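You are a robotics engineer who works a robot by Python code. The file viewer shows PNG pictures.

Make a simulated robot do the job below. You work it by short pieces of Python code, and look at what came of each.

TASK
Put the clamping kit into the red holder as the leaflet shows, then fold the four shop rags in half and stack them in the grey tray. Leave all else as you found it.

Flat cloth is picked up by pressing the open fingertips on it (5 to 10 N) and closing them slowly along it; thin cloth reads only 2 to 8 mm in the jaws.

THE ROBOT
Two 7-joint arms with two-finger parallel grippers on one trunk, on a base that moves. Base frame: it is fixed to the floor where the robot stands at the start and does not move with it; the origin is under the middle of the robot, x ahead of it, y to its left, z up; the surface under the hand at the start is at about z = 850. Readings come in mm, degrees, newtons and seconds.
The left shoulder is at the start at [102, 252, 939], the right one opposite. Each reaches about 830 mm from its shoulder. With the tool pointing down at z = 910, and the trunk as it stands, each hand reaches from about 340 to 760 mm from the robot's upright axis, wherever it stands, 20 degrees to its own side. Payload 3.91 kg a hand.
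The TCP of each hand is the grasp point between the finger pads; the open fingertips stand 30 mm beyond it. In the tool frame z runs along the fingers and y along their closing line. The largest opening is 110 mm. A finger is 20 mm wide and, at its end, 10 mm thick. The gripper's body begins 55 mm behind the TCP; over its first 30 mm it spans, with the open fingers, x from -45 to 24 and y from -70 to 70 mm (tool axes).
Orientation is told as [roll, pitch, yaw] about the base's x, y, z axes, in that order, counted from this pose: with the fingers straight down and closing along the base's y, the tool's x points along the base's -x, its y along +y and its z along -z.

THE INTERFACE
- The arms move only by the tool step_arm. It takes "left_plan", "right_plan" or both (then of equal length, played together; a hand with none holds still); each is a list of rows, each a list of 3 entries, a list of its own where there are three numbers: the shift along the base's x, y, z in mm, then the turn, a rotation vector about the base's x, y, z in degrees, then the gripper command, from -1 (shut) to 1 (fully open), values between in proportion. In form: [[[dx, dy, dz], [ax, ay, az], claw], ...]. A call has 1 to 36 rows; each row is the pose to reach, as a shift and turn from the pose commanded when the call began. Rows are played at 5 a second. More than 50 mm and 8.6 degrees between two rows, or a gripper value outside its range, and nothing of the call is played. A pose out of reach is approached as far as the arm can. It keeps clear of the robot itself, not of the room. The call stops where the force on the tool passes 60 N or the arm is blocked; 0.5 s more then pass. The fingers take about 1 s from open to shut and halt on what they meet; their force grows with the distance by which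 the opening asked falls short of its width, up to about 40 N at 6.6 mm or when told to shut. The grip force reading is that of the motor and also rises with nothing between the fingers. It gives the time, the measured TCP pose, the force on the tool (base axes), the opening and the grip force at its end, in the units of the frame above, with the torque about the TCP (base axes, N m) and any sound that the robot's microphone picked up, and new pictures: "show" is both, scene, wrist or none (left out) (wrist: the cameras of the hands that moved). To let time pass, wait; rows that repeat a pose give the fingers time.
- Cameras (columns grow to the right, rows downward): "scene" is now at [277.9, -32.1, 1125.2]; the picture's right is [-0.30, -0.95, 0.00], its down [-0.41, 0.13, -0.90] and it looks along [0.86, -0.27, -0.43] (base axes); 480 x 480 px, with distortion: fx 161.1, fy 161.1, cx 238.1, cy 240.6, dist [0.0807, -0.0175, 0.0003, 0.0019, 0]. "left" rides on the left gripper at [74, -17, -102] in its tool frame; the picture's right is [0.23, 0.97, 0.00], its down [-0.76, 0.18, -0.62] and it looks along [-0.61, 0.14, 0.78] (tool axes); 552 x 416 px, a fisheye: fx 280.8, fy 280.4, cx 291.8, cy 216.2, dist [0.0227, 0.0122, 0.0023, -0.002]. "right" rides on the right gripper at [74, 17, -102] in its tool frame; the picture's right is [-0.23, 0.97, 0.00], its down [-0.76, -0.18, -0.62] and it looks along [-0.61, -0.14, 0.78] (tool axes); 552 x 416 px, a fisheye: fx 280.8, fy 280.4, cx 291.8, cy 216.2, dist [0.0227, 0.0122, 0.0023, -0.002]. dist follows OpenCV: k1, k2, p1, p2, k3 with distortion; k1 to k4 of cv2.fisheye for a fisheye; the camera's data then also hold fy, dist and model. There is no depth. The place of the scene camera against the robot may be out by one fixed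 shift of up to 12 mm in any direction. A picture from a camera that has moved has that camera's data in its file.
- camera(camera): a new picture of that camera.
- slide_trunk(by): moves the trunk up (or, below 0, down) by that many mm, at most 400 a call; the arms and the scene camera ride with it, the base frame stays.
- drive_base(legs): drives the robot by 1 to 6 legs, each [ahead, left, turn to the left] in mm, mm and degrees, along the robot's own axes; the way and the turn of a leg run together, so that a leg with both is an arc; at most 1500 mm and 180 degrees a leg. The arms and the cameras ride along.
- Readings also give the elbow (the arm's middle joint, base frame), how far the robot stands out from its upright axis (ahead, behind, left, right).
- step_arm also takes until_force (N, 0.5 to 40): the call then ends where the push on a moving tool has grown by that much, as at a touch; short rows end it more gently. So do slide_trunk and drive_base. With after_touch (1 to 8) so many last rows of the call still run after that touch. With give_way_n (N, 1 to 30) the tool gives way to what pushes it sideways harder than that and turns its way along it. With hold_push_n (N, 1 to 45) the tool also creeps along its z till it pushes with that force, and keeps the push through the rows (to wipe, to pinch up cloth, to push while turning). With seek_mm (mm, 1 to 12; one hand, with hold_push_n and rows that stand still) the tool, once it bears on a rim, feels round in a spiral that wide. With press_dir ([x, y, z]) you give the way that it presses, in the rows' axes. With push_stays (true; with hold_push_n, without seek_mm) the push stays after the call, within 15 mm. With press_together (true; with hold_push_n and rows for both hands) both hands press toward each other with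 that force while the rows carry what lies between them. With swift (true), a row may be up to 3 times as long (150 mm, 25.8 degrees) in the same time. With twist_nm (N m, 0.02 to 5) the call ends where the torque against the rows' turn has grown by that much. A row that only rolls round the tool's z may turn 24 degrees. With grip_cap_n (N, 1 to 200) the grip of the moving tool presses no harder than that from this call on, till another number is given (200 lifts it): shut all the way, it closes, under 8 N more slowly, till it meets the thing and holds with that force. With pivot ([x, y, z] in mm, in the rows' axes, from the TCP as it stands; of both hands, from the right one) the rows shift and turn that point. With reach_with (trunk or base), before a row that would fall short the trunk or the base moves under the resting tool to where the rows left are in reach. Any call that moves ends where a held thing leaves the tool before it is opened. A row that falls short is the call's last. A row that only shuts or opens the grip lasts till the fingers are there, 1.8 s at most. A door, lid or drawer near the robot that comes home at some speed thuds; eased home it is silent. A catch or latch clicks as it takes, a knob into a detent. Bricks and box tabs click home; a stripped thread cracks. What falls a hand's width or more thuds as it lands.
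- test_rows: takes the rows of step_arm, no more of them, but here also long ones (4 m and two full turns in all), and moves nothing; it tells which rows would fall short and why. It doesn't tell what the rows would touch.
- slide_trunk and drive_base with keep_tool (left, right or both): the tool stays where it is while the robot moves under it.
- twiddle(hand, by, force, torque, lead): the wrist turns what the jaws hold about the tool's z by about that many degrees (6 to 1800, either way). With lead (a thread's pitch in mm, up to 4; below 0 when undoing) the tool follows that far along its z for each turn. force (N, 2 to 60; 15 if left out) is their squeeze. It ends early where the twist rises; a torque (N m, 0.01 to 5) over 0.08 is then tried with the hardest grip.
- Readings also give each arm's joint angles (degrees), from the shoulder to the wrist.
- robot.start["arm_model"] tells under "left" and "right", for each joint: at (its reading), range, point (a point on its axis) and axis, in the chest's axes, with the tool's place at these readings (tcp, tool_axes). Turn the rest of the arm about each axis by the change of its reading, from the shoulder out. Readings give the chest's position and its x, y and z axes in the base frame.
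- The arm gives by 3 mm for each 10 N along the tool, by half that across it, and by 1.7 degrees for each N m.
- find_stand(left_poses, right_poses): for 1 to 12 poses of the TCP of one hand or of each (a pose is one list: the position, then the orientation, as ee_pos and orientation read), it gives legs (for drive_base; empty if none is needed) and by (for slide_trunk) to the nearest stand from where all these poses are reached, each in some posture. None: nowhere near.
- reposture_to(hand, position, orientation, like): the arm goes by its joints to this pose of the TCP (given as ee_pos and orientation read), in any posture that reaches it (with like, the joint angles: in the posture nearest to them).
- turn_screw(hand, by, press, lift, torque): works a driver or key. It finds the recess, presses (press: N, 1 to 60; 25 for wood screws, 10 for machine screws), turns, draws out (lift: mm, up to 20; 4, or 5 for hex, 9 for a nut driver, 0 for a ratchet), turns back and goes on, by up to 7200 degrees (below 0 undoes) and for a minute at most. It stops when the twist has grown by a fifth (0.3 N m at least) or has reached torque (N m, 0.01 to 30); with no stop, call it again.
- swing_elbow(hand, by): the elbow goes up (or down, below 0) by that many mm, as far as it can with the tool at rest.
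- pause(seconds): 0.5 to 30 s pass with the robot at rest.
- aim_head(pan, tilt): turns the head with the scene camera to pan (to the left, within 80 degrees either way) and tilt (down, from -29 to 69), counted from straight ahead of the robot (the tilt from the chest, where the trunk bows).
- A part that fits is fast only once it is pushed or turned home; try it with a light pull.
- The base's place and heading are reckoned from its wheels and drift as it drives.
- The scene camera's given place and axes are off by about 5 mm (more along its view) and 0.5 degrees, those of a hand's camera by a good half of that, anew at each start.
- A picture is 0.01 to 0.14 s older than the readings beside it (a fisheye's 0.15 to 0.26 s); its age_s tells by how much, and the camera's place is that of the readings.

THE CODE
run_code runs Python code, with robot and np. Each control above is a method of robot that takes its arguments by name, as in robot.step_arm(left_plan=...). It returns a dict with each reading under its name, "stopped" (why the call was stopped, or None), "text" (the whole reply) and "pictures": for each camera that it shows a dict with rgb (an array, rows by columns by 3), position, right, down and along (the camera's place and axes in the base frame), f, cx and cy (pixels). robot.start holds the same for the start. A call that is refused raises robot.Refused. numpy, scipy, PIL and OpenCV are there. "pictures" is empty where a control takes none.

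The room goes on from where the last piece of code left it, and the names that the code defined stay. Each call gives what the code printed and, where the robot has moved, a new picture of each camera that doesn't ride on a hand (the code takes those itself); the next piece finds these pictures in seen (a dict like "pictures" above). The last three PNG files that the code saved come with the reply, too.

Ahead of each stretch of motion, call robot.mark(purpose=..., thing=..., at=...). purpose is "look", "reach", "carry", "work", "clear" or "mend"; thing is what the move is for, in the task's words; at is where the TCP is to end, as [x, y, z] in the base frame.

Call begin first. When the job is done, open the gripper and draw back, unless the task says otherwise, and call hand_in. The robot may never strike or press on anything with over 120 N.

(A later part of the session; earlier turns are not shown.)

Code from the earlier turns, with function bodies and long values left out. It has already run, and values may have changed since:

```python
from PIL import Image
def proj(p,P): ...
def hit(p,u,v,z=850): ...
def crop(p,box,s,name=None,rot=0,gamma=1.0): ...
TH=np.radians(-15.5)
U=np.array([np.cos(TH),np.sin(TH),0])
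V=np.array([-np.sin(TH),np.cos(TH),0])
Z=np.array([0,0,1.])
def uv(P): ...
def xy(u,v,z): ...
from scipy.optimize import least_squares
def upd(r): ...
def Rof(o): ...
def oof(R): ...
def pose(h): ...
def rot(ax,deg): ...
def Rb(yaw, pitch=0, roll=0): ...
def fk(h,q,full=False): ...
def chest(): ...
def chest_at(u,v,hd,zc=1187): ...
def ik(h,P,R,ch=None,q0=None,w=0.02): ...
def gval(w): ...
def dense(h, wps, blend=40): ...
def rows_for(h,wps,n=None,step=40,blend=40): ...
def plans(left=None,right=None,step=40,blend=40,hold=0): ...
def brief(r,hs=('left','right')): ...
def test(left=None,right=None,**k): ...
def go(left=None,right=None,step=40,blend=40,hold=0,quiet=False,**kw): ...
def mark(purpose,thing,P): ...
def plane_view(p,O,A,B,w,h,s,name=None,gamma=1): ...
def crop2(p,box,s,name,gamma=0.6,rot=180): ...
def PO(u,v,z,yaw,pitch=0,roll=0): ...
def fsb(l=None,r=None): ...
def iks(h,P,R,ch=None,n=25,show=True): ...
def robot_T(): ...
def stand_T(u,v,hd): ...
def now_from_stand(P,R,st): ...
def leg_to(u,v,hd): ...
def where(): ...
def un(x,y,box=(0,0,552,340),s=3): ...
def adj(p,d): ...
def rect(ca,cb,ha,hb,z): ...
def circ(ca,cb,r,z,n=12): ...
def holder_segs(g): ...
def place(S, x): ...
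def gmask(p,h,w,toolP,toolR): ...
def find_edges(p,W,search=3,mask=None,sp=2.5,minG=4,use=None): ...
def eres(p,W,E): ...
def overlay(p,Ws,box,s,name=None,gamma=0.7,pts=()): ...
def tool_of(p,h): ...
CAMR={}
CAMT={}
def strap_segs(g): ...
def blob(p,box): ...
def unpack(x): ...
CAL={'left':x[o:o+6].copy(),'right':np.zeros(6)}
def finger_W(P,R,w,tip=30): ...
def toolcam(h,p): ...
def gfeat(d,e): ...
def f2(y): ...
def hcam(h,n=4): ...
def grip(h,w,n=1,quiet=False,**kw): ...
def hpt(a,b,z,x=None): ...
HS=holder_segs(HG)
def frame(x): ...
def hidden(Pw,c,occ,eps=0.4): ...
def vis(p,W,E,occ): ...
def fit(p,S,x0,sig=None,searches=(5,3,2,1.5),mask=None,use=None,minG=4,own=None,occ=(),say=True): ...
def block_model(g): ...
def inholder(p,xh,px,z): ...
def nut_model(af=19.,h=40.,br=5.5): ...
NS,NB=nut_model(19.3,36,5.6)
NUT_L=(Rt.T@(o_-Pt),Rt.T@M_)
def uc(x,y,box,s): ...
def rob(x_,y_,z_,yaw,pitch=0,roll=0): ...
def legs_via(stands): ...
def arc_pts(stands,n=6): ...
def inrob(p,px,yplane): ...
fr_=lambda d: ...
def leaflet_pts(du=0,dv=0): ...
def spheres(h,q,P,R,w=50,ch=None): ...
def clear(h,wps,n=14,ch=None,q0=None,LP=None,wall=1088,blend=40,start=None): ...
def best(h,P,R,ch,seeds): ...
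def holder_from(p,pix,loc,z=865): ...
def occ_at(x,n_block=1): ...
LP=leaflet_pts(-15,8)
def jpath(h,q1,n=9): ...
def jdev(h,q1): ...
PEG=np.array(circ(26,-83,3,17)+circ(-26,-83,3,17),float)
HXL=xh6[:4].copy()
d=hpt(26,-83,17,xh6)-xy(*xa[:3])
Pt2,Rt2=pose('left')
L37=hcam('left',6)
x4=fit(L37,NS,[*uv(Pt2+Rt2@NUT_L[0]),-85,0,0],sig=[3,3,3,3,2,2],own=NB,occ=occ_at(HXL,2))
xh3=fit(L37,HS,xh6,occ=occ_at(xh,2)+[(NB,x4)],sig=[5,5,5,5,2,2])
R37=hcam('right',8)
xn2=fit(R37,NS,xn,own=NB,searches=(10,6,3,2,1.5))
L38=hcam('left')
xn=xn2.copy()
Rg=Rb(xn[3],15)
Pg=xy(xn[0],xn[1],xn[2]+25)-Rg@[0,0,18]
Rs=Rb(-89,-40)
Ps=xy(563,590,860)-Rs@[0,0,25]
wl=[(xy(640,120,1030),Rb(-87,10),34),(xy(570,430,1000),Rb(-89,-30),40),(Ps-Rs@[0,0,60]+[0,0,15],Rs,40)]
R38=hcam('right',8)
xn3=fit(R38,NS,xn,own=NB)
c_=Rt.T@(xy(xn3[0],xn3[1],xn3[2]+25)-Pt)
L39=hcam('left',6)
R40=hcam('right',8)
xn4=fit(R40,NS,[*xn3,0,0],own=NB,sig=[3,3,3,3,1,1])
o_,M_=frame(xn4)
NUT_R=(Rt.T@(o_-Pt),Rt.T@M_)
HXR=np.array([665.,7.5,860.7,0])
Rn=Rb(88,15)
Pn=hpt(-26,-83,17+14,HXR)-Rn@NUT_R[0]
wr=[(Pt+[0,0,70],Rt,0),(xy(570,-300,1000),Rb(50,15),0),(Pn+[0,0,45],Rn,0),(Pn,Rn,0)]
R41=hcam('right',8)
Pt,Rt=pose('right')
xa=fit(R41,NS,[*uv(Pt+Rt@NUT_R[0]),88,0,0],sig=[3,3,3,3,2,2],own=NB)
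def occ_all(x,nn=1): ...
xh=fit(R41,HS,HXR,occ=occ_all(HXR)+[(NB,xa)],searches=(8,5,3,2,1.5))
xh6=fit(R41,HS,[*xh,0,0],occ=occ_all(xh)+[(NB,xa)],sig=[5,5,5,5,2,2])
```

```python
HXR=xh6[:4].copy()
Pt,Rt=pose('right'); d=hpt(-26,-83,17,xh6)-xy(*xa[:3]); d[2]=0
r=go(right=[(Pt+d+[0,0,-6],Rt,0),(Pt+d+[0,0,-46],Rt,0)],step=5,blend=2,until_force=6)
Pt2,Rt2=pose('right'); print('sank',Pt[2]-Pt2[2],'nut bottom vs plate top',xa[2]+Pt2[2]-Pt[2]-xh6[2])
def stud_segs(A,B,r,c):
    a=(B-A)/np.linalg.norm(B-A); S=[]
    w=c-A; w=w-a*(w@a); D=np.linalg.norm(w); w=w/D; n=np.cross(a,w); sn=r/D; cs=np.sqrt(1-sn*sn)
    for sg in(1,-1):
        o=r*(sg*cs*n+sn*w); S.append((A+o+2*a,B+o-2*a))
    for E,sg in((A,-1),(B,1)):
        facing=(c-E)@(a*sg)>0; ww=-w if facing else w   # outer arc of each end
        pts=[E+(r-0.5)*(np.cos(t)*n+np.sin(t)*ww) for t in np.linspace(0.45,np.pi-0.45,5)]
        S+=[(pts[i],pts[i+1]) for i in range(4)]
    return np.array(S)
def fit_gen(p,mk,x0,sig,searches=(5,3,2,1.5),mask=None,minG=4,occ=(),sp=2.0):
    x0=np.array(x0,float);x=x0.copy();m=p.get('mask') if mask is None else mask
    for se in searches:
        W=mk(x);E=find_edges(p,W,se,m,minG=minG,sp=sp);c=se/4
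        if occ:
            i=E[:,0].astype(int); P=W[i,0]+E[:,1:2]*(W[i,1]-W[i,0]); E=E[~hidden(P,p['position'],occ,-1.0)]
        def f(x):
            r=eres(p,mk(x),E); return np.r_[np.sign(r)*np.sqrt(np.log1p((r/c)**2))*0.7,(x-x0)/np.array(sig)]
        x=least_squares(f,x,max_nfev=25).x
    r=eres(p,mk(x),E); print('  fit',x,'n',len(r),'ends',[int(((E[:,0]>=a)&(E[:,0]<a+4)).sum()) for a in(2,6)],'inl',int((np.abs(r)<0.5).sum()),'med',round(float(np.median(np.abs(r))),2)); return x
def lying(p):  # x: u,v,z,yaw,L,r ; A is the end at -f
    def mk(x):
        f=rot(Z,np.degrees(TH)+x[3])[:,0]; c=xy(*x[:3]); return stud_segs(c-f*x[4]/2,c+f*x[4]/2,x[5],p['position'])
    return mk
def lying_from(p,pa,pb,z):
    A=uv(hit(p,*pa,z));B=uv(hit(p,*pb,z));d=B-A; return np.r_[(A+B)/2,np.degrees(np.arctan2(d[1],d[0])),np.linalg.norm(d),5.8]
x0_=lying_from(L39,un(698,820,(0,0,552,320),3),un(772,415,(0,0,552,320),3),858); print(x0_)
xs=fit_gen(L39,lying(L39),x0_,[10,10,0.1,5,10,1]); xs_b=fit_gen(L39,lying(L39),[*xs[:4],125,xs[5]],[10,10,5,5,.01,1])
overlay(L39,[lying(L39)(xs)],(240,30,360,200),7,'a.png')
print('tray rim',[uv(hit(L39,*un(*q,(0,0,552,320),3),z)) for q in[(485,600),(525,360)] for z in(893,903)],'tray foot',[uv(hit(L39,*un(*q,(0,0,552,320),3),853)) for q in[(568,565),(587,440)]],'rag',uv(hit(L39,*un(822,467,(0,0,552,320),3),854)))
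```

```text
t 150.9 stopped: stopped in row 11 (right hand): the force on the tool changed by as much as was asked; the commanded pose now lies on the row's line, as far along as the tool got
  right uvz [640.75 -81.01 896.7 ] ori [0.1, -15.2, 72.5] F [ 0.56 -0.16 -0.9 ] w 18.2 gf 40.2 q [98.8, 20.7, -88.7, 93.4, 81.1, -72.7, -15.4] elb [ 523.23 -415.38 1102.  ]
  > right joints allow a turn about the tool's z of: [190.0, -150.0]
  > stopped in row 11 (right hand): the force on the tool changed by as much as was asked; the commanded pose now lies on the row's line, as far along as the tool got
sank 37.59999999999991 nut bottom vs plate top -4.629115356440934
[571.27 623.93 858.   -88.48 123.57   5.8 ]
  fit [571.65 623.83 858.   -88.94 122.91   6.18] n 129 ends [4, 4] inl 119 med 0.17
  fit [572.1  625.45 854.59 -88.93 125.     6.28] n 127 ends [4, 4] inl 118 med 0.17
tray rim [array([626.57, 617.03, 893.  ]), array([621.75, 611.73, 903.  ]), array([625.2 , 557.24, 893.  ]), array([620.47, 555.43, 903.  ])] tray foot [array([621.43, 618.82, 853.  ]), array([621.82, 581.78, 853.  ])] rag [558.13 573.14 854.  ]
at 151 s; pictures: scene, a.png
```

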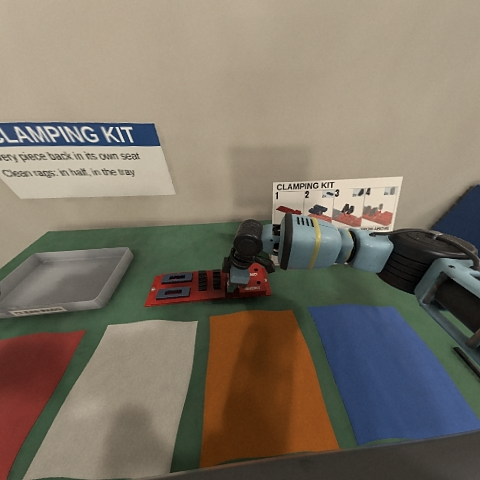

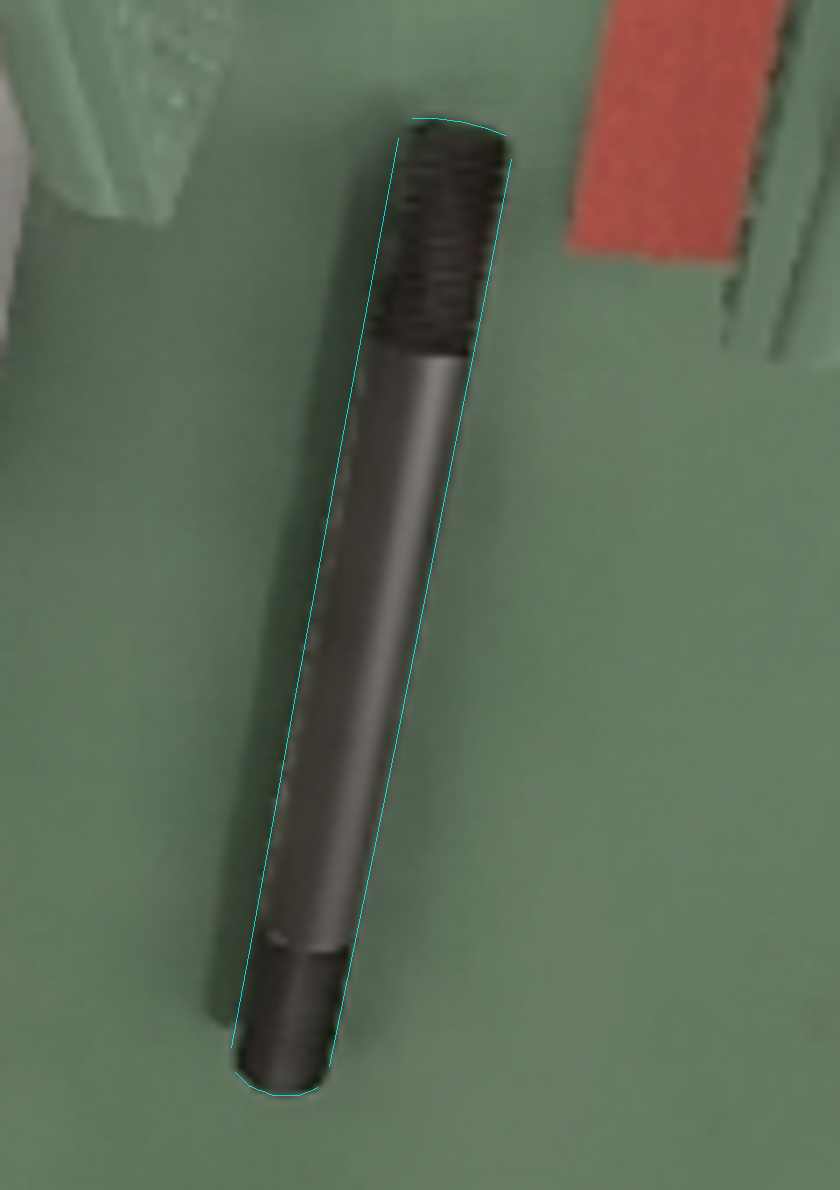

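```python
Pt,Rt=pose('right'); mark('clear','second coupling nut',Pt+[0,0,55])
grip('right',29,quiet=True)
go(right=[(Pt+[0,0,30],Rt,29),(Pt+[0,0,60]-5*V,Rt,29)],step=25,quiet=True)
R42=hcam('right')
def stud_grasp(c,yaw,th,zt,lift=0,off=0):
    # TCP pose with the lowest fingertip corner at table height zt+lift, pad chord centred on c (+off along f)
    R=Rb(yaw,th); f=rot(Z,np.degrees(TH)+yaw)[:,0]; a=np.radians(abs(th)); sg=-1 if th<0 else 1
    corner=np.array([sg*9.2,0,30]); mid=corner+np.array([-sg*3/np.sin(a),0,-3/np.cos(a)])
    P=xy(c[0],c[1],0)+f*off-R@mid; P[2]=zt+lift-(R@corner)[2]; return P,R
Pg,Rg=stud_grasp([571.8,624.3],-88.9,-33,853,0,3)
Pr_,Rr_=stud_grasp([383,-607],0,-33,848,0,3)
wr=[(xy(570,-280,1020),Rb(50,0),32),(xy(440,-540,1000),Rb(5,-28),34),(Pr_-Rr_@[0,0,60],Rr_,34)]
wl=[(Pg-Rg@[0,0,45],Rg,32),(Pg-Rg@[0,0,20],Rg,32)]
o=test(left=wl,right=wr)
if 'every row' in o['text']:
    mark('reach','first long stud',Pg)
    go(left=wl,right=wr,step=42,blend=40,hold=3)
    L43=hcam('left',6); xs=fit_gen(L43,lying(L43),xs,[10,10,0.1,5,1,0.3],searches=(8,5,3,2))
    overlay(L43,[lying(L43)(xs)],(100,0,500,300),3,'b.png')
    R43=hcam('right',6); crop(R43,(0,0,552,320),3,'c.png',rot=180,gamma=0.7)
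crop(R42,(60,0,500,300),3,'a.png',rot=180,gamma=0.7)
```

```text
every row is in reach
t 157.1 stopped: None
  left uvz [572.76 598.22 900.  ] ori [0.0, 33.1, -104.2] F [-0.93 -0.78  0.7 ] w 32.2 gf 0.1 q [89.8, 81.2, -84.0, 88.3, 53.7, -80.5, -74.0] elb [ 280.25  501.22 1149.  ]
  right uvz [ 429.89 -607.51  927.8 ] ori [-0.1, 33.1, -15.4] F [0.42 0.74 1.3 ] w 32.2 gf 0.0 q [97.8, 90.0, -90.8, 105.2, 94.8, -106.8, 16.1] elb [ 240.4  -660.68 1169.  ]
  > left joints allow a turn about the tool's z of: [100.0, -250.0]
  > right joints allow a turn about the tool's z of: [150.0, -180.0]
  fit [572.93 624.57 858.   -89.03 122.92   6.03] n 185 ends [6, 0] inl 129 med 0.22
at 157 s; pictures: scene, b.png, c.png, a.png
```

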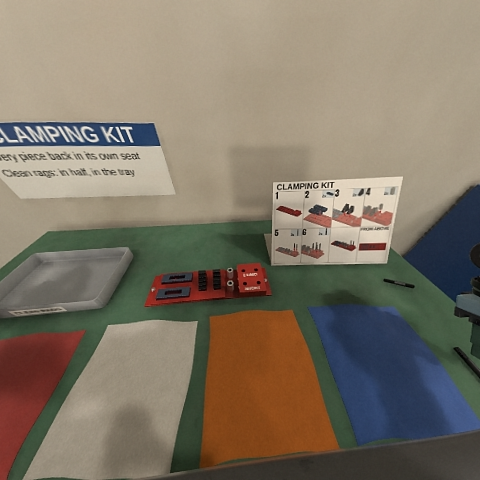

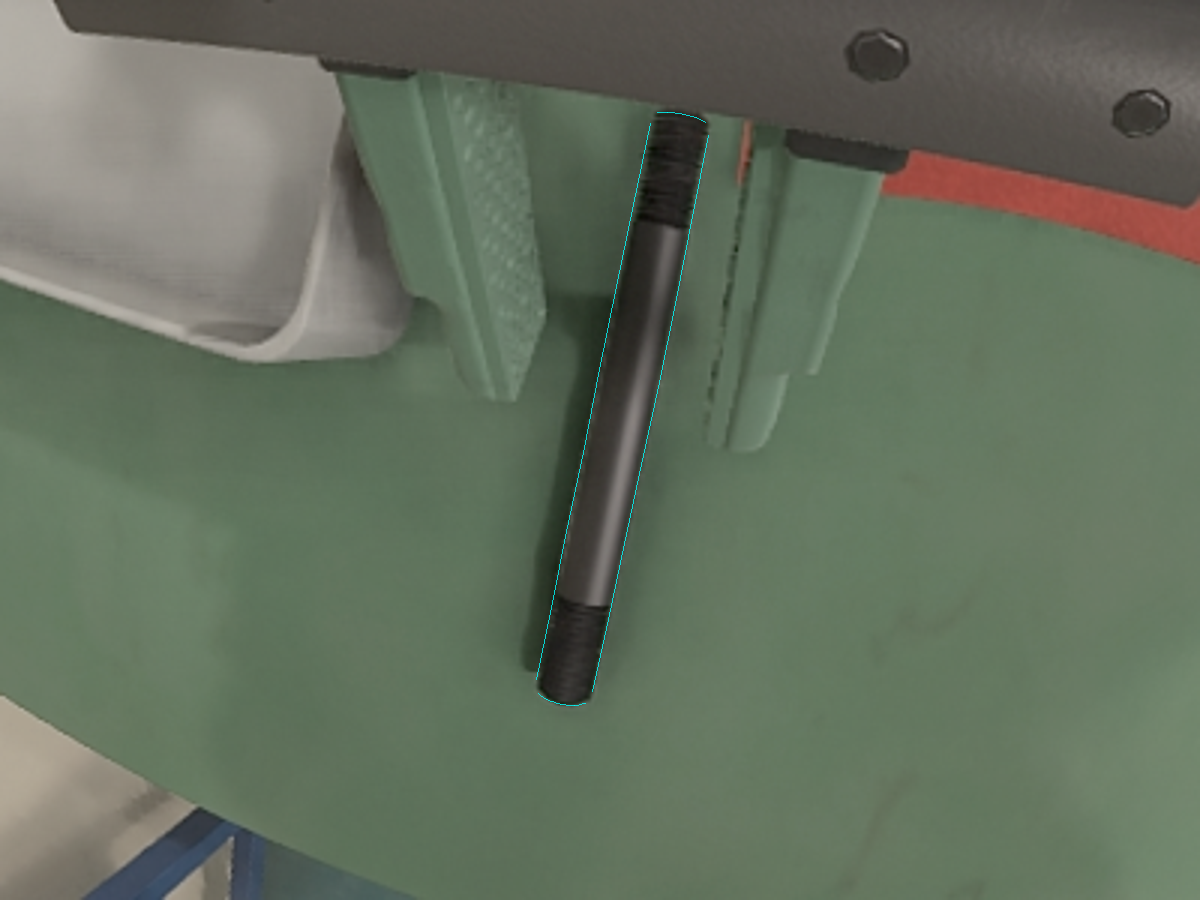

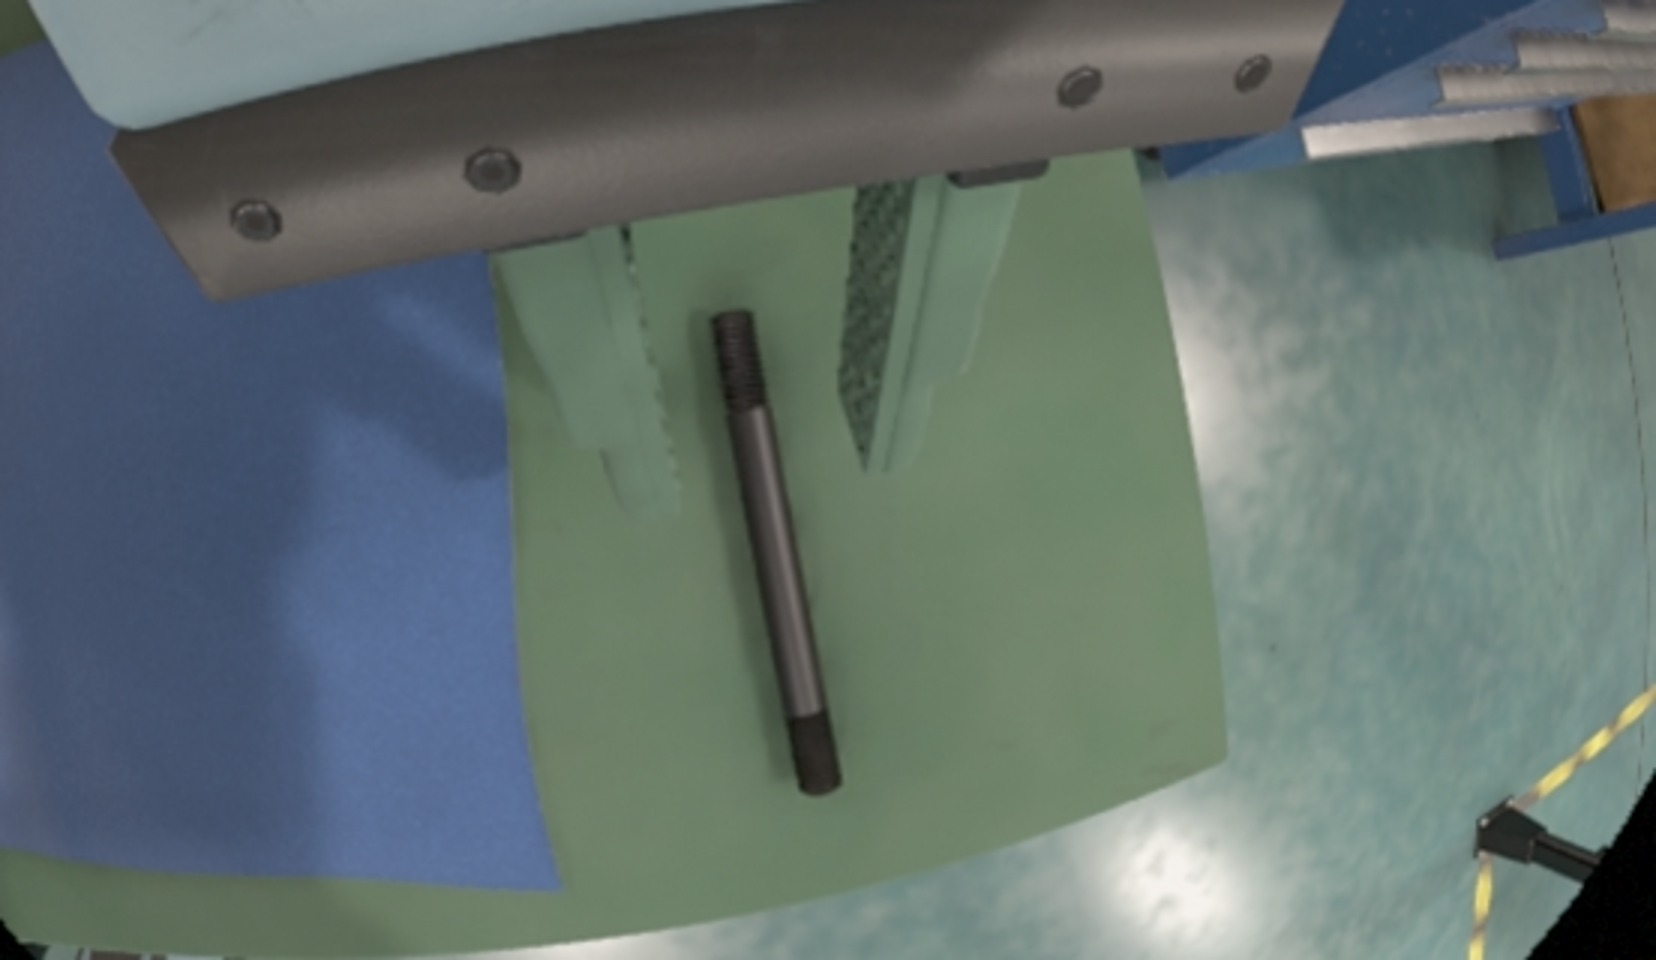

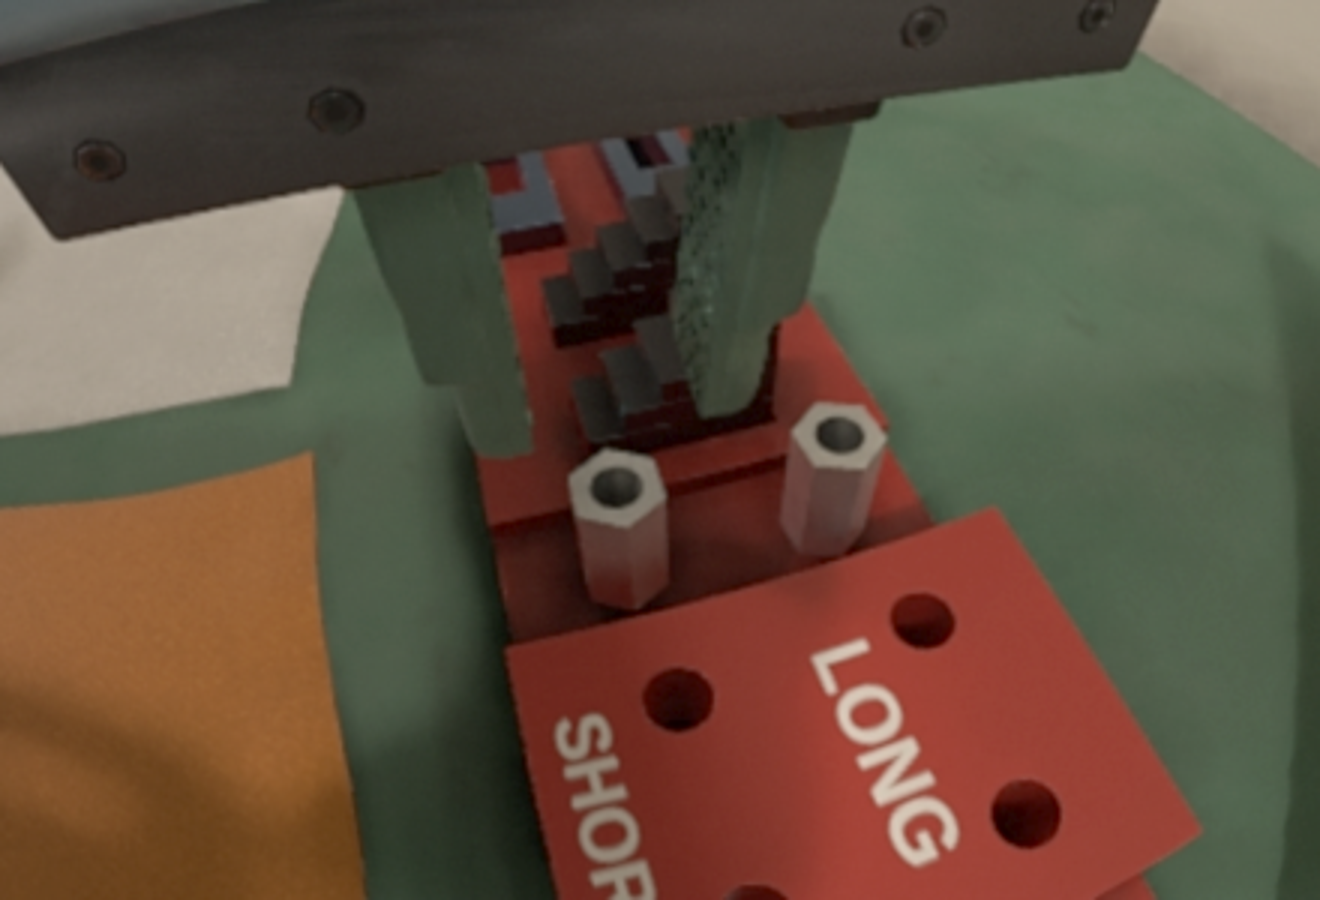

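```python
Pg,Rg=stud_grasp(xs[:2],xs[3],-33,853,0,3)
r=go(left=[(Pg+[0,0,4],Rg,32),(Pg-[0,0,6],Rg,32)],step=5,blend=2,until_force=3)
Pt,Rt=pose('left'); print('touch: tip z',(Pt+Rt@[-9.2,0,30])[2])
L44=hcam('left',6); xs=fit_gen(L44,lying(L44),xs,[10,10,0.1,5,0.1,0.1])
ci=Rt.T@(xy(*xs[:3])-Pt); print('stud centre in tool',ci)
if abs(ci[1])<3:
    r=grip('left',0,n=2)
    L45=hcam('left',6); xs5=fit_gen(L45,lying(L45),xs,[10,10,0.1,5,0.1,0.1])
    overlay(L45,[lying(L45)(xs5)],(100,0,500,300),3,'a.png')
x0_=lying_from(R43,un(820,787,(0,0,552,320),3),un(732,315,(0,0,552,320),3),854); print(x0_)
xr=fit_gen(R43,lying(R43),[*x0_[:4],123,6],[10,10,2,5,0.5,0.3])
```

```text
t 159.2 stopped: stopped in row 8 (left hand): the force on the tool changed by as much as was asked; the commanded pose now lies on the row's line, as far along as the tool got
  left uvz [573.1  610.87 882.6 ] ori [0.1, 33.1, -104.6] F [-1.  -0.9  0.8] w 32.2 gf 0.1 q [87.8, 80.3, -84.5, 84.8, 53.5, -76.7, -74.9] elb [ 283.6   499.97 1143.9 ]
  > left joints allow a turn about the tool's z of: [90.0, -250.0]
  > stopped in row 8 (left hand): the force on the tool changed by as much as was asked; the commanded pose now lies on the row's line, as far along as the tool got
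touch: tip z 852.4443387376015
  fit [572.98 624.78 858.   -88.89 122.92   6.05] n 157 ends [6, 0] inl 146 med 0.15
stud centre in tool [-1.78  0.05 28.21]
t 160.2 stopped: None
  left uvz [573.19 610.9  882.7 ] ori [0.2, 33.1, -104.5] F [-0.97 -1.    0.9 ] w 10.7 gf 40.0 q [87.8, 80.3, -84.5, 84.8, 53.5, -76.7, -74.9] elb [ 283.6   499.97 1143.9 ]
  > left joints allow a turn about the tool's z of: [90.0, -250.0]
  fit [573.32 624.78 858.   -88.86 122.92   6.01] n 80 ends [6, 0] inl 70 med 0.18
[ 380.26 -610.71  854.     -0.41  125.11    5.8 ]
  fit [ 381.26 -610.56  857.03   -0.22  123.35    5.67] n 162 ends [4, 4] inl 147 med 0.09
at 160 s; pictures: scene, a.png
```

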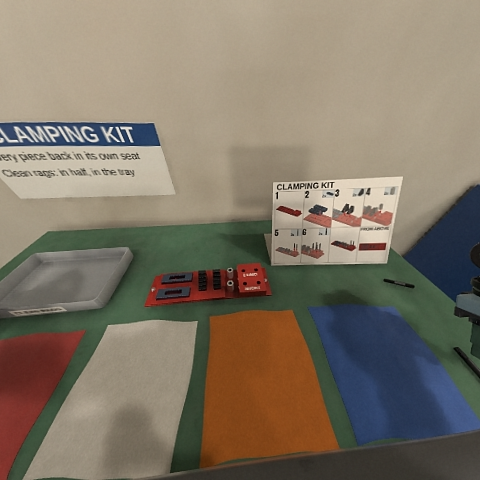

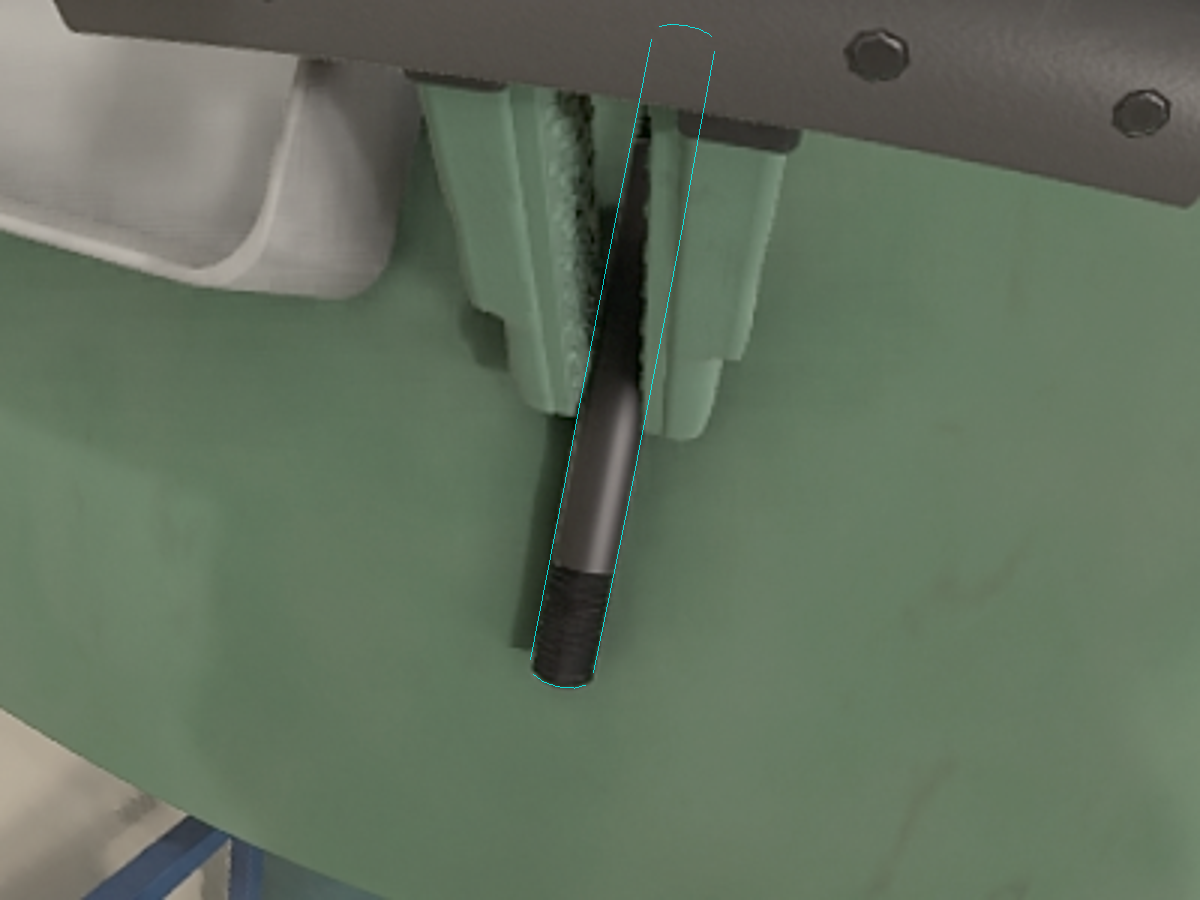

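```python
def stud_in_tool(h,x):
    Pt,Rt=pose(h); f=rot(Z,np.degrees(TH)+x[3])[:,0]; c=xy(*x[:3])
    return Rt.T@(c-f*x[4]/2-Pt),Rt.T@f
STL=stud_in_tool('left',xs5); print(STL)
Pg,Rg=stud_grasp(xr[:2],xr[3],-33,850,0,3)
mark('reach','second long stud',Pg)
go(right=[(Pg-Rg@[0,0,30],Rg,32),(Pg-Rg@[0,0,14],Rg,32)],step=20,blend=10,hold=2,quiet=True)
R44=hcam('right',6); xr2=fit_gen(R44,lying(R44),[*xr[:2],855,xr[3],123,5.8],[10,10,0.1,5,0.1,0.3])
Pg,Rg=stud_grasp(xr2[:2],xr2[3],-33,850,0,3)
r=go(right=[(Pg+[0,0,4],Rg,32),(Pg-[0,0,8],Rg,32)],step=5,blend=2,until_force=3)
Pt,Rt=pose('right'); zt=(Pt+Rt@[-9.2,0,30])[2]; print('touch: tip z',zt)
R45=hcam('right',6); xr3=fit_gen(R45,lying(R45),[*xr2[:2],zt+5.6,*xr2[3:]],[10,10,0.1,5,0.1,0.3])
ci=Rt.T@(xy(*xr3[:3])-Pt); print('stud centre in tool',ci)
if abs(ci[1])<3:
    r=grip('right',0,n=2)
    R46=hcam('right',6); xr5=fit_gen(R46,lying(R46),xr3,[10,10,0.1,5,0.1,0.1]); STR=stud_in_tool('right',xr5); print(STR)
    overlay(R46,[lying(R46)(xr5)],(100,0,500,300),3,'a.png')
```

```text
(array([49.62,  0.  , 61.83]), array([-0.84,  0.  , -0.55]))
  fit [ 380.93 -610.93  855.     -0.24  123.      5.62] n 170 ends [6, 0] inl 158 med 0.12
t 163.5 stopped: stopped in row 6 (right hand): the force on the tool changed by as much as was asked; the commanded pose now lies on the row's line, as far along as the tool got
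  right uvz [ 394.75 -611.03  879.8 ] ori [-0.1, 33.0, -15.8] F [0.55 0.26 1.6 ] w 32.2 gf 0.0 q [91.8, 92.8, -94.7, 107.5, 92.0, -97.3, 15.4] elb [ 223.87 -661.32 1169.9 ]
  > right joints allow a turn about the tool's z of: [150.0, -180.0]
  > stopped in row 6 (right hand): the force on the tool changed by as much as was asked; the commanded pose now lies on the row's line, as far along as the tool got
touch: tip z 849.629242160539
  fit [ 380.7  -610.55  855.23   -0.2   123.      5.67] n 168 ends [6, 0] inl 156 med 0.12
stud centre in tool [-1.59  0.45 28.26]
t 164.5 stopped: None
  right uvz [ 395.86 -610.93  879.9 ] ori [0.0, 33.1, -15.8] F [0.34 1.03 1.2 ] w 10.7 gf 40.1 q [91.8, 92.7, -94.6, 107.3, 92.0, -97.3, 15.4] elb [ 224.11 -662.19 1170.1 ]
  > right joints allow a turn about the tool's z of: [150.0, -180.0]
  fit [ 380.78 -611.36  855.23   -0.11  123.      5.65] n 94 ends [6, 0] inl 94 med 0.11
(array([50.68, -0.71, 62.49]), array([-0.84,  0.  , -0.55]))
at 165 s; pictures: scene, a.png
```

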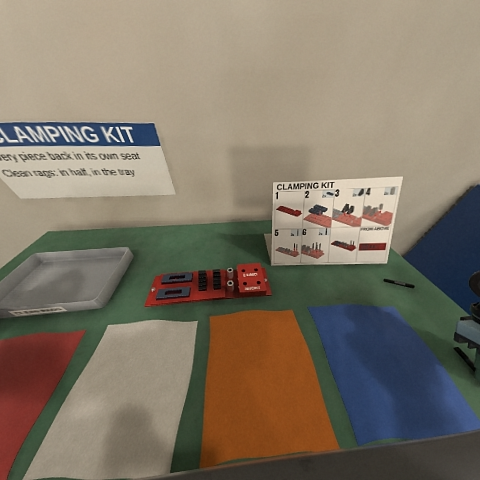

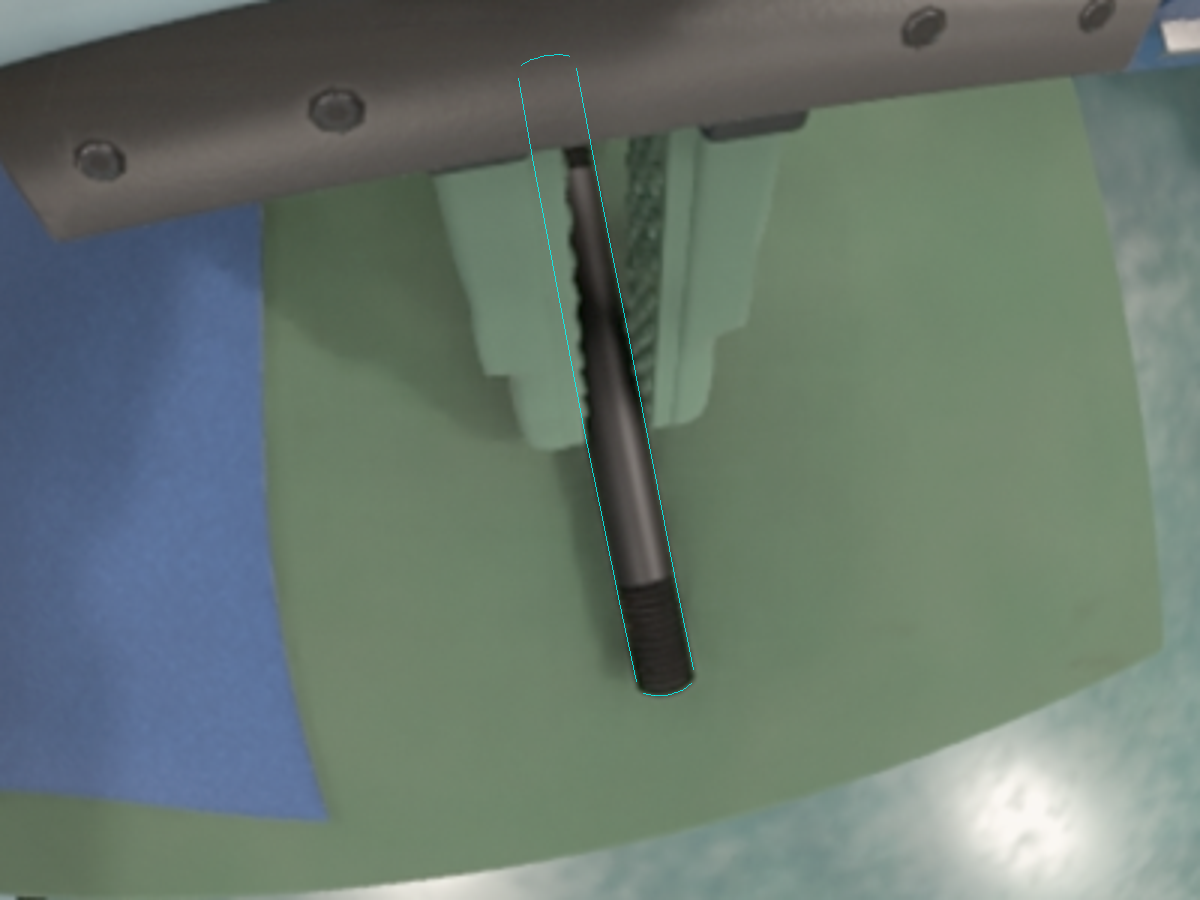

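```python
def upright(yaw,st):
    a=st[1]; best_=None
    R=Rb(yaw,57); ax=np.cross(R@a,Z); ang=np.degrees(np.arcsin(np.linalg.norm(ax)))
    return rot(ax,ang)@R if ang>1e-3 else R
def virt(h,P,R):
    p=dict(L45 if h=='left' else R46); q=dict(p); q['position']=P+R@CAMT[h]; q['right'],q['down'],q['along']=(R@CAMR[h]).T; return adj(q,CAL[h])
HXL=np.array([667.,9.7,865.8,-0.3]); HXR=np.array([666.,6.,860.2,-0.2])
Rl=upright(-30,STL); Pl=hpt(26,-130,21.8+12,HXL)-Rl@STL[0]
Rr=upright(62,STR); Pr=xy(600,-255,975)
print(uv(Pl),oof(Rl))
vp=virt('right',Pr,Rr); print('right cam',uv(vp['position']),'hole px',proj(vp,[hpt(26,-130,22,HXR),hpt(26,-130,60,HXR),hpt(-26,-175,22,HXR),hpt(56,-195,22,HXR)]),'own stud tip',proj(vp,[Pr+Rr@STR[0],Pr+Rr@[9,15,30],Pr+Rr@[9,-15,30]]))
vl=virt('left',Pl,Rl); print('left cam',uv(vl['position']),proj(vl,[hpt(26,-130,22,HXL),hpt(-26,-130,22,HXL),hpt(-26,-175,22,HXL)]))
PtL,RtL=pose('left');PtR,RtR=pose('right')
wl=[(PtL+[0,0,70]-12*U,RtL,0),(xy(560,380,1040),Rb(-70,0),0),(xy(640,60,1040),Rb(-40,48),0),(Pl+[0,0,45],Rl,0),(Pl,Rl,0)]
wr=[(PtR+[0,0,60]+10*U,Rb(0,-28),0),(xy(470,-520,1010),Rb(20,5),0),(xy(560,-350,1010),Rb(50,45),0),(Pr,Rr,0)]
print(rows_for('left',wl,'need',42),rows_for('right',wr,'need',42))
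test(left=wl,right=wr,step=42); clear('right',wr,n=7,LP=LP); clear('left',wl,n=7,LP=LP)
```

```text
[ 670.76 -108.37  974.93] [  0.46 -56.9  -45.89]
right cam [ 525.17 -364.29  971.52] hole px [[278.95 111.79]
 [285.7  145.82]
 [294.98  85.59]
 [213.47 115.14]] own stud tip [[276.41  71.91]
 [320.74 150.57]
 [267.06 161.55]]
left cam [552.61 -62.65 969.47] [[316.87  56.29]
 [281.17  -1.46]
 [200.16  12.96]]
23 19
every row is in reach
[ 396. -611.  880.] err 0 leaf 217 hand14 wall 533 tab 50 elb [ 224. -662. 1170.] [ 92.  93. -95. 107.  92. -97.  15.]
[ 421. -589.  956.] err 0 leaf 261 hand10 wall 546 tab 136 elb [ 191. -662. 1184.] [  99.   99.  -86.  118.   94. -100.   15.]
[ 454. -543.  992.] err 0 leaf 266 hand4 wall 568 tab 180 elb [ 180. -661. 1186.] [104. 101. -82. 128.  93. -92.  13.]
[ 488. -487. 1010.] err 0 leaf 241 hand4 wall 555 tab 198 elb [ 183. -661. 1184.] [107. 100. -81. 135.  93. -79.   9.]
[ 523. -420. 1010.] err 0 leaf 210 hand4 wall 529 tab 191 elb [ 205. -662. 1180.] [107.  96. -84. 137.  91. -61.   4.]
[ 559. -351. 1008.] err 0 leaf 180 hand4 wall 497 tab 152 elb [ 247. -660. 1172.] [103.  89. -88. 137.  86. -41.  -2.]
[ 600. -255.  975.] err 0 leaf 135 hand4 wall 450 tab 90 elb [ 338. -634. 1138.] [ 95.  72. -90. 128.  85. -24. -11.]
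[573. 611. 883.] err 0 leaf 731 hand14 wall 444 tab 53 elb [ 283.  500. 1144.] [ 88.  80. -84.  85.  54. -77. -75.]
[561. 543. 979.] err 0 leaf 718 hand14 wall 454 tab 156 elb [ 260.  506. 1168.] [ 96.  85. -77.  99.  66. -94. -71.]
[ 560.  408. 1029.] err 0 leaf 656 hand8 wall 455 tab 217 elb [ 277.  503. 1173.] [ 102.   82.  -71.  109.   88. -101.  -46.]
[ 588.  269. 1040.] err 0 leaf 533 hand4 wall 445 tab 227 elb [ 310.  494. 1166.] [101.  76. -68. 120.  95. -84. -17.]
[ 623.  129. 1040.] err 0 leaf 386 hand4 wall 434 tab 199 elb [ 372.  463. 1134.] [ 94.  64. -66. 128.  75. -65.  17.]
[ 653.  -11. 1031.] err 0 leaf 246 hand4 wall 402 tab 149 elb [ 460.  364. 1067.] [ 87.  39. -67. 127.  40. -70.  47.]
[ 671. -108.  975.] err 0 leaf 139 hand4 wall 383 tab 90 elb [ 483.  268. 1013.] [ 80.  21. -74. 114.  17. -72.  57.]
at 165 s; pictures: scene
```

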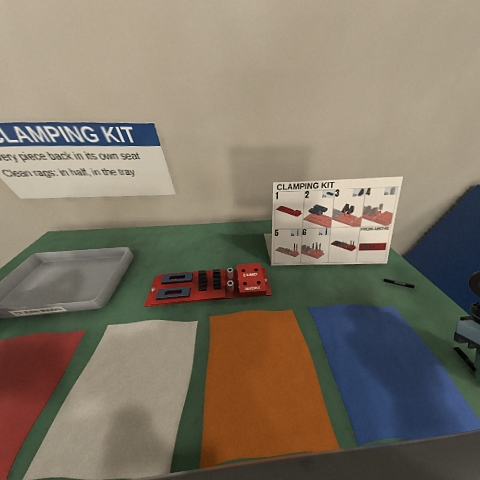

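```python
Rr=upright(85,STR); Pr=xy(618,-245,980)
vp=virt('right',Pr,Rr); print('hole px',proj(vp,[hpt(26,-130,22,HXR),hpt(26,-130,60,HXR),hpt(-26,-175,22,HXR),hpt(56,-195,22,HXR)]))
wr=[(PtR+[0,0,60]+10*U,Rb(0,-28),0),(xy(480,-520,1010),Rb(25,5),0),(xy(580,-350,1010),Rb(65,45),0),(Pr,Rr,0)]
o=test(left=wl,right=wr,step=38)
if 'every row' in o['text']:
    mark('carry','first long stud',Pl-[0,0,40])
    go(left=wl,right=wr,step=38,hold=3)
    L47=hcam('left',8);R47=hcam('right',8)
    def held(h,st,L=123):
        Pt,Rt=pose(h); A=Pt+Rt@st[0]; return A,A+Rt@st[1]*L
    AL,BL=held('left',STL); AR,BR=held('right',STR)
    xhL=fit(L47,HS,[*HXL,0,0],occ=occ_all(HXL,2),searches=(8,5,3,2,1.5),sig=[8,8,4,3,1,1]); xhR=fit(R47,HS,[*HXR,0,0],occ=occ_all(HXR,2),searches=(8,5,3,2,1.5),sig=[8,8,4,3,1,1])
    overlay(L47,[stud_segs(AL,BL,6,L47['position']),place(HS,xhL)],(100,0,552,260),3,'a.png')
    overlay(R47,[stud_segs(AR,BR,6,R47['position']),place(HS,xhR),stud_segs(AL,BL,6,R47['position'])],(60,0,420,260),4,'b.png')
```

```text
hole px [[229.86 109.65]
 [236.21 146.2 ]
 [266.08  78.61]
 [165.23 103.27]]
every row is in reach
t 170.3 stopped: None
  left uvz [ 670.74 -108.7   975.  ] ori [0.7, -56.8, -46.1] F [ 2.3   2.92 -1.8 ] w 10.7 gf 39.7 q [85.1, 21.6, -78.7, 114.4, 17.8, -70.4, 61.8] elb [ 493.06  272.68 1033.9 ]
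  right uvz [ 617.6  -244.86  979.2 ] ori [0.3, -56.9, 69.3] F [ 1.35 -0.77 -3.7 ] w 10.7 gf 39.5 q [95.6, 63.4, -85.4, 111.0, 126.7, -42.8, -61.0] elb [ 380.11 -611.77 1127.  ]
  > left joints allow a turn about the tool's z of: [320.0, -160.0]
  > right joints allow a turn about the tool's z of: [260.0, -120.0]
  fit [663.75  11.27 864.07   0.35   0.59   0.7 ] n 210 inl 178 med 0.19
  fit [664.92   4.8  857.8    0.15  -0.33   0.69] n 201 inl 174 med 0.15
at 170 s; pictures: scene, a.png, b.png
```

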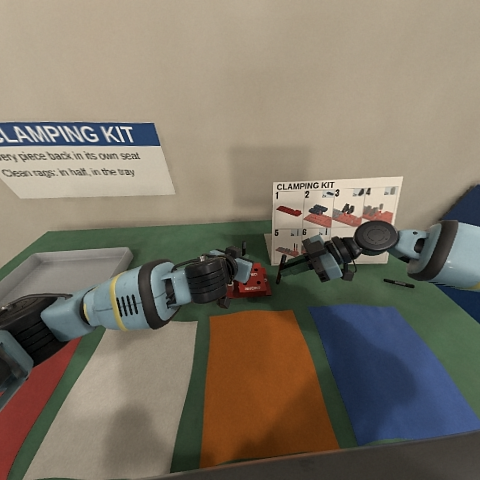

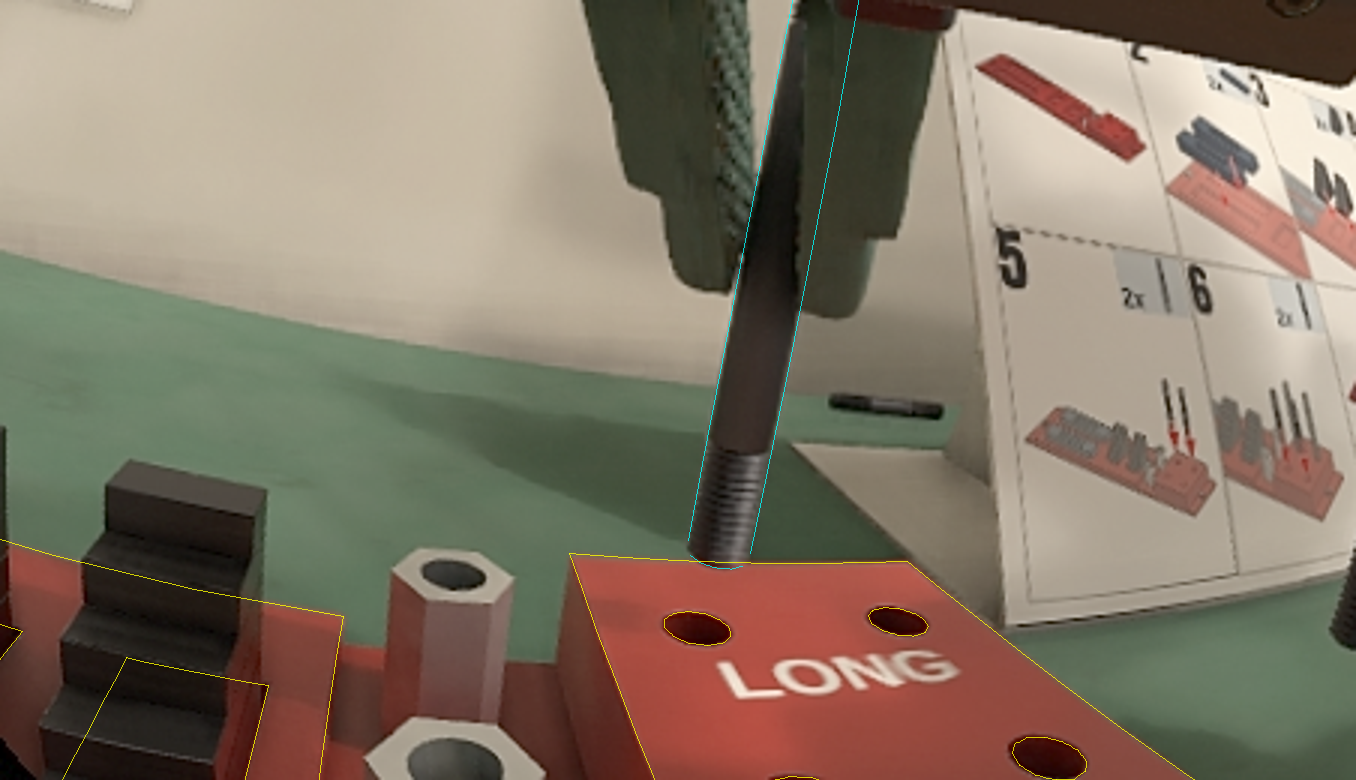

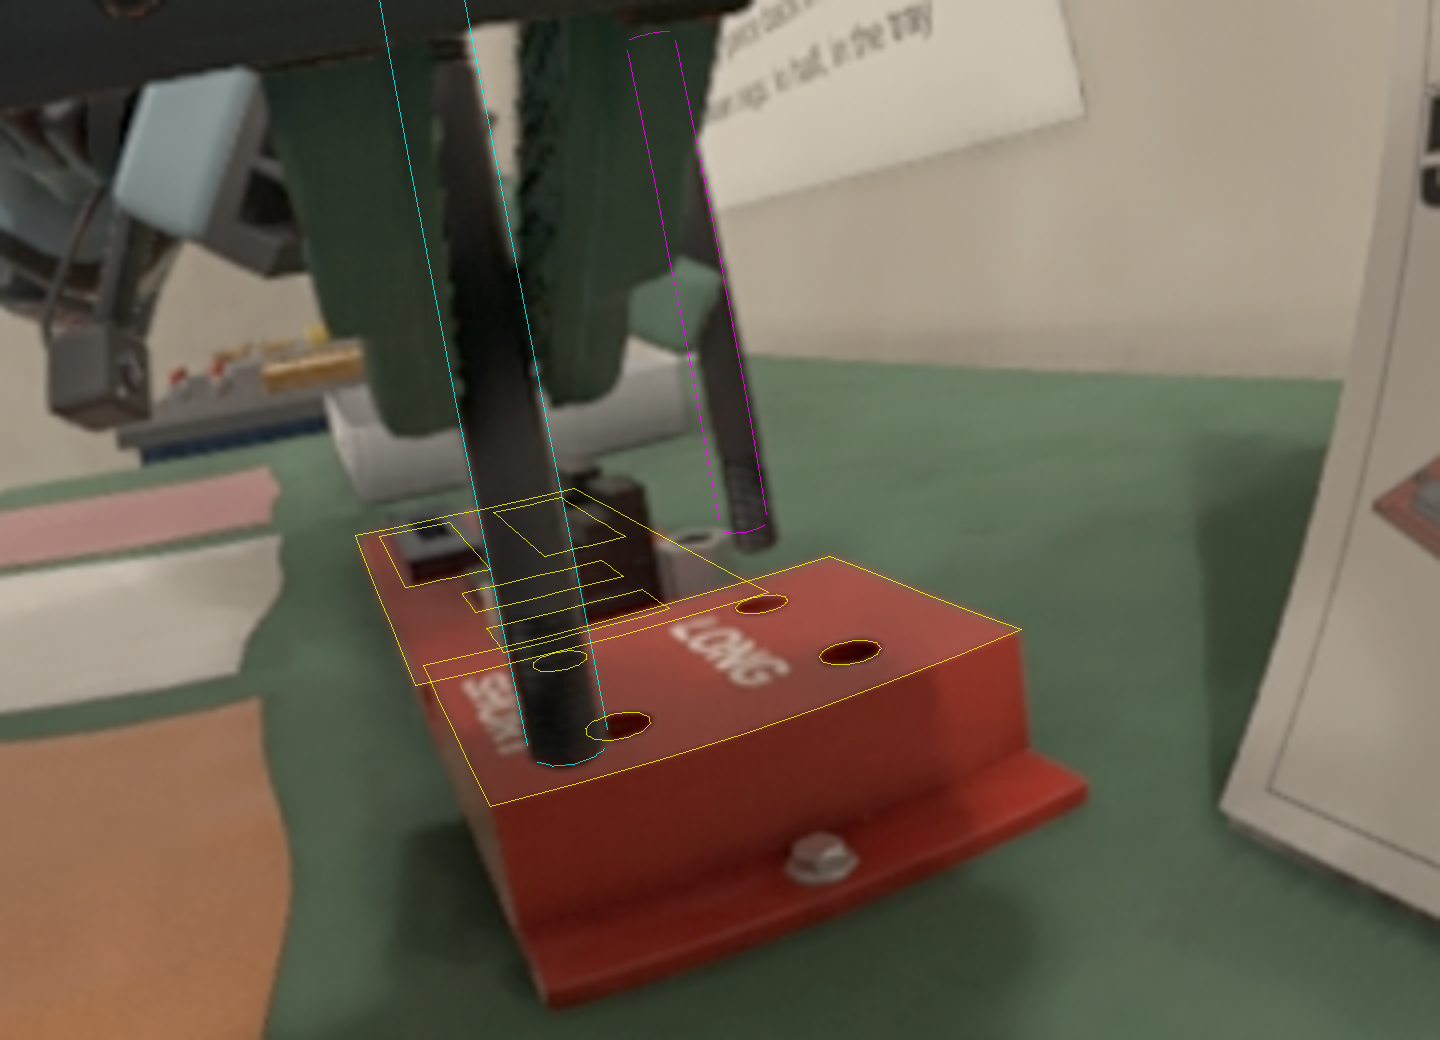

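```python
def toH(P,x): o,M=frame(x); return M.T@(P-o)
def stud_in_holder(views,x0,Lvis=55,sig=(4,4,4,2,2),rs=None):
    # views: list of (picture, holder pose); x: tip a,b,z, lean toward a, lean toward b (deg), + radius for each view
    def mk(x,k):
        p,xh=views[k]; o,M=frame(xh); ax=np.array([np.tan(np.radians(x[3])),np.tan(np.radians(x[4])),1]); ax/=np.linalg.norm(ax)
        A=o+M@x[:3]; return stud_segs(A,A+M@ax*Lvis,x[5+k],p['position'])[:6]
    x0=np.r_[x0,[5.85]*len(views)]; x=x0.copy(); sg=np.r_[sig,[0.2]*len(views)]
    for se in(5,3,2,1.5):
        Es=[find_edges(views[k][0],mk(x,k),se,views[k][0]['mask'],sp=1.5,minG=3) for k in range(len(views))]
        def f(x):
            r=np.concatenate([eres(views[k][0],mk(x,k),Es[k]) for k in range(len(views))]); return np.r_[np.sign(r)*np.sqrt(np.log1p((r/(se/4))**2))*0.7,(x-x0)/sg]
        x=least_squares(f,x,max_nfev=25).x
    print('stud in holder',x,[(len(E),round(float(np.median(np.abs(eres(views[k][0],mk(x,k),E)))),2)) for k,E in enumerate(Es)])
    return x,[mk(x,k) for k in range(len(views))]
def own_est(h,st,xh):
    A,B=held(h,st); a=toH(A,xh); d=toH(B,xh)-a; return np.r_[a,np.degrees(np.arctan2(d[0],d[2])),np.degrees(np.arctan2(d[1],d[2]))]
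e0=own_est('left',STL,xhL); print('own estimate',e0)
xS,Ws=stud_in_holder([(L47,xhL),(R47,xhR)],e0)
def pair(pa,Wa,pb,Wb,name='a.png'):
    ims=[]
    for p,W in((pa,Wa),(pb,Wb)):
        c=proj(p,W[0][2:6].reshape(-1,3)).mean(0).astype(int); y0=max(0,c[1]-40)
        ims.append(overlay(p,W,(c[0]-45,y0,c[0]+45,y0+120),8))
    I=Image.new('RGB',(1440,960)); I.paste(ims[0],(0,0)); I.paste(ims[1],(720,0)); I.save(name)
pair(L47,[Ws[0],place(HS,xhL)],R47,[Ws[1],place(HS,xhR)])
```

```text
own estimate [  27.26 -131.63   37.25   -0.68    0.43]
stud in holder [  26.53 -131.57   37.29   -0.79    1.01    5.66    5.45] [(101, 0.21), (72, 0.12)]
at 170 s; pictures: a.png
```

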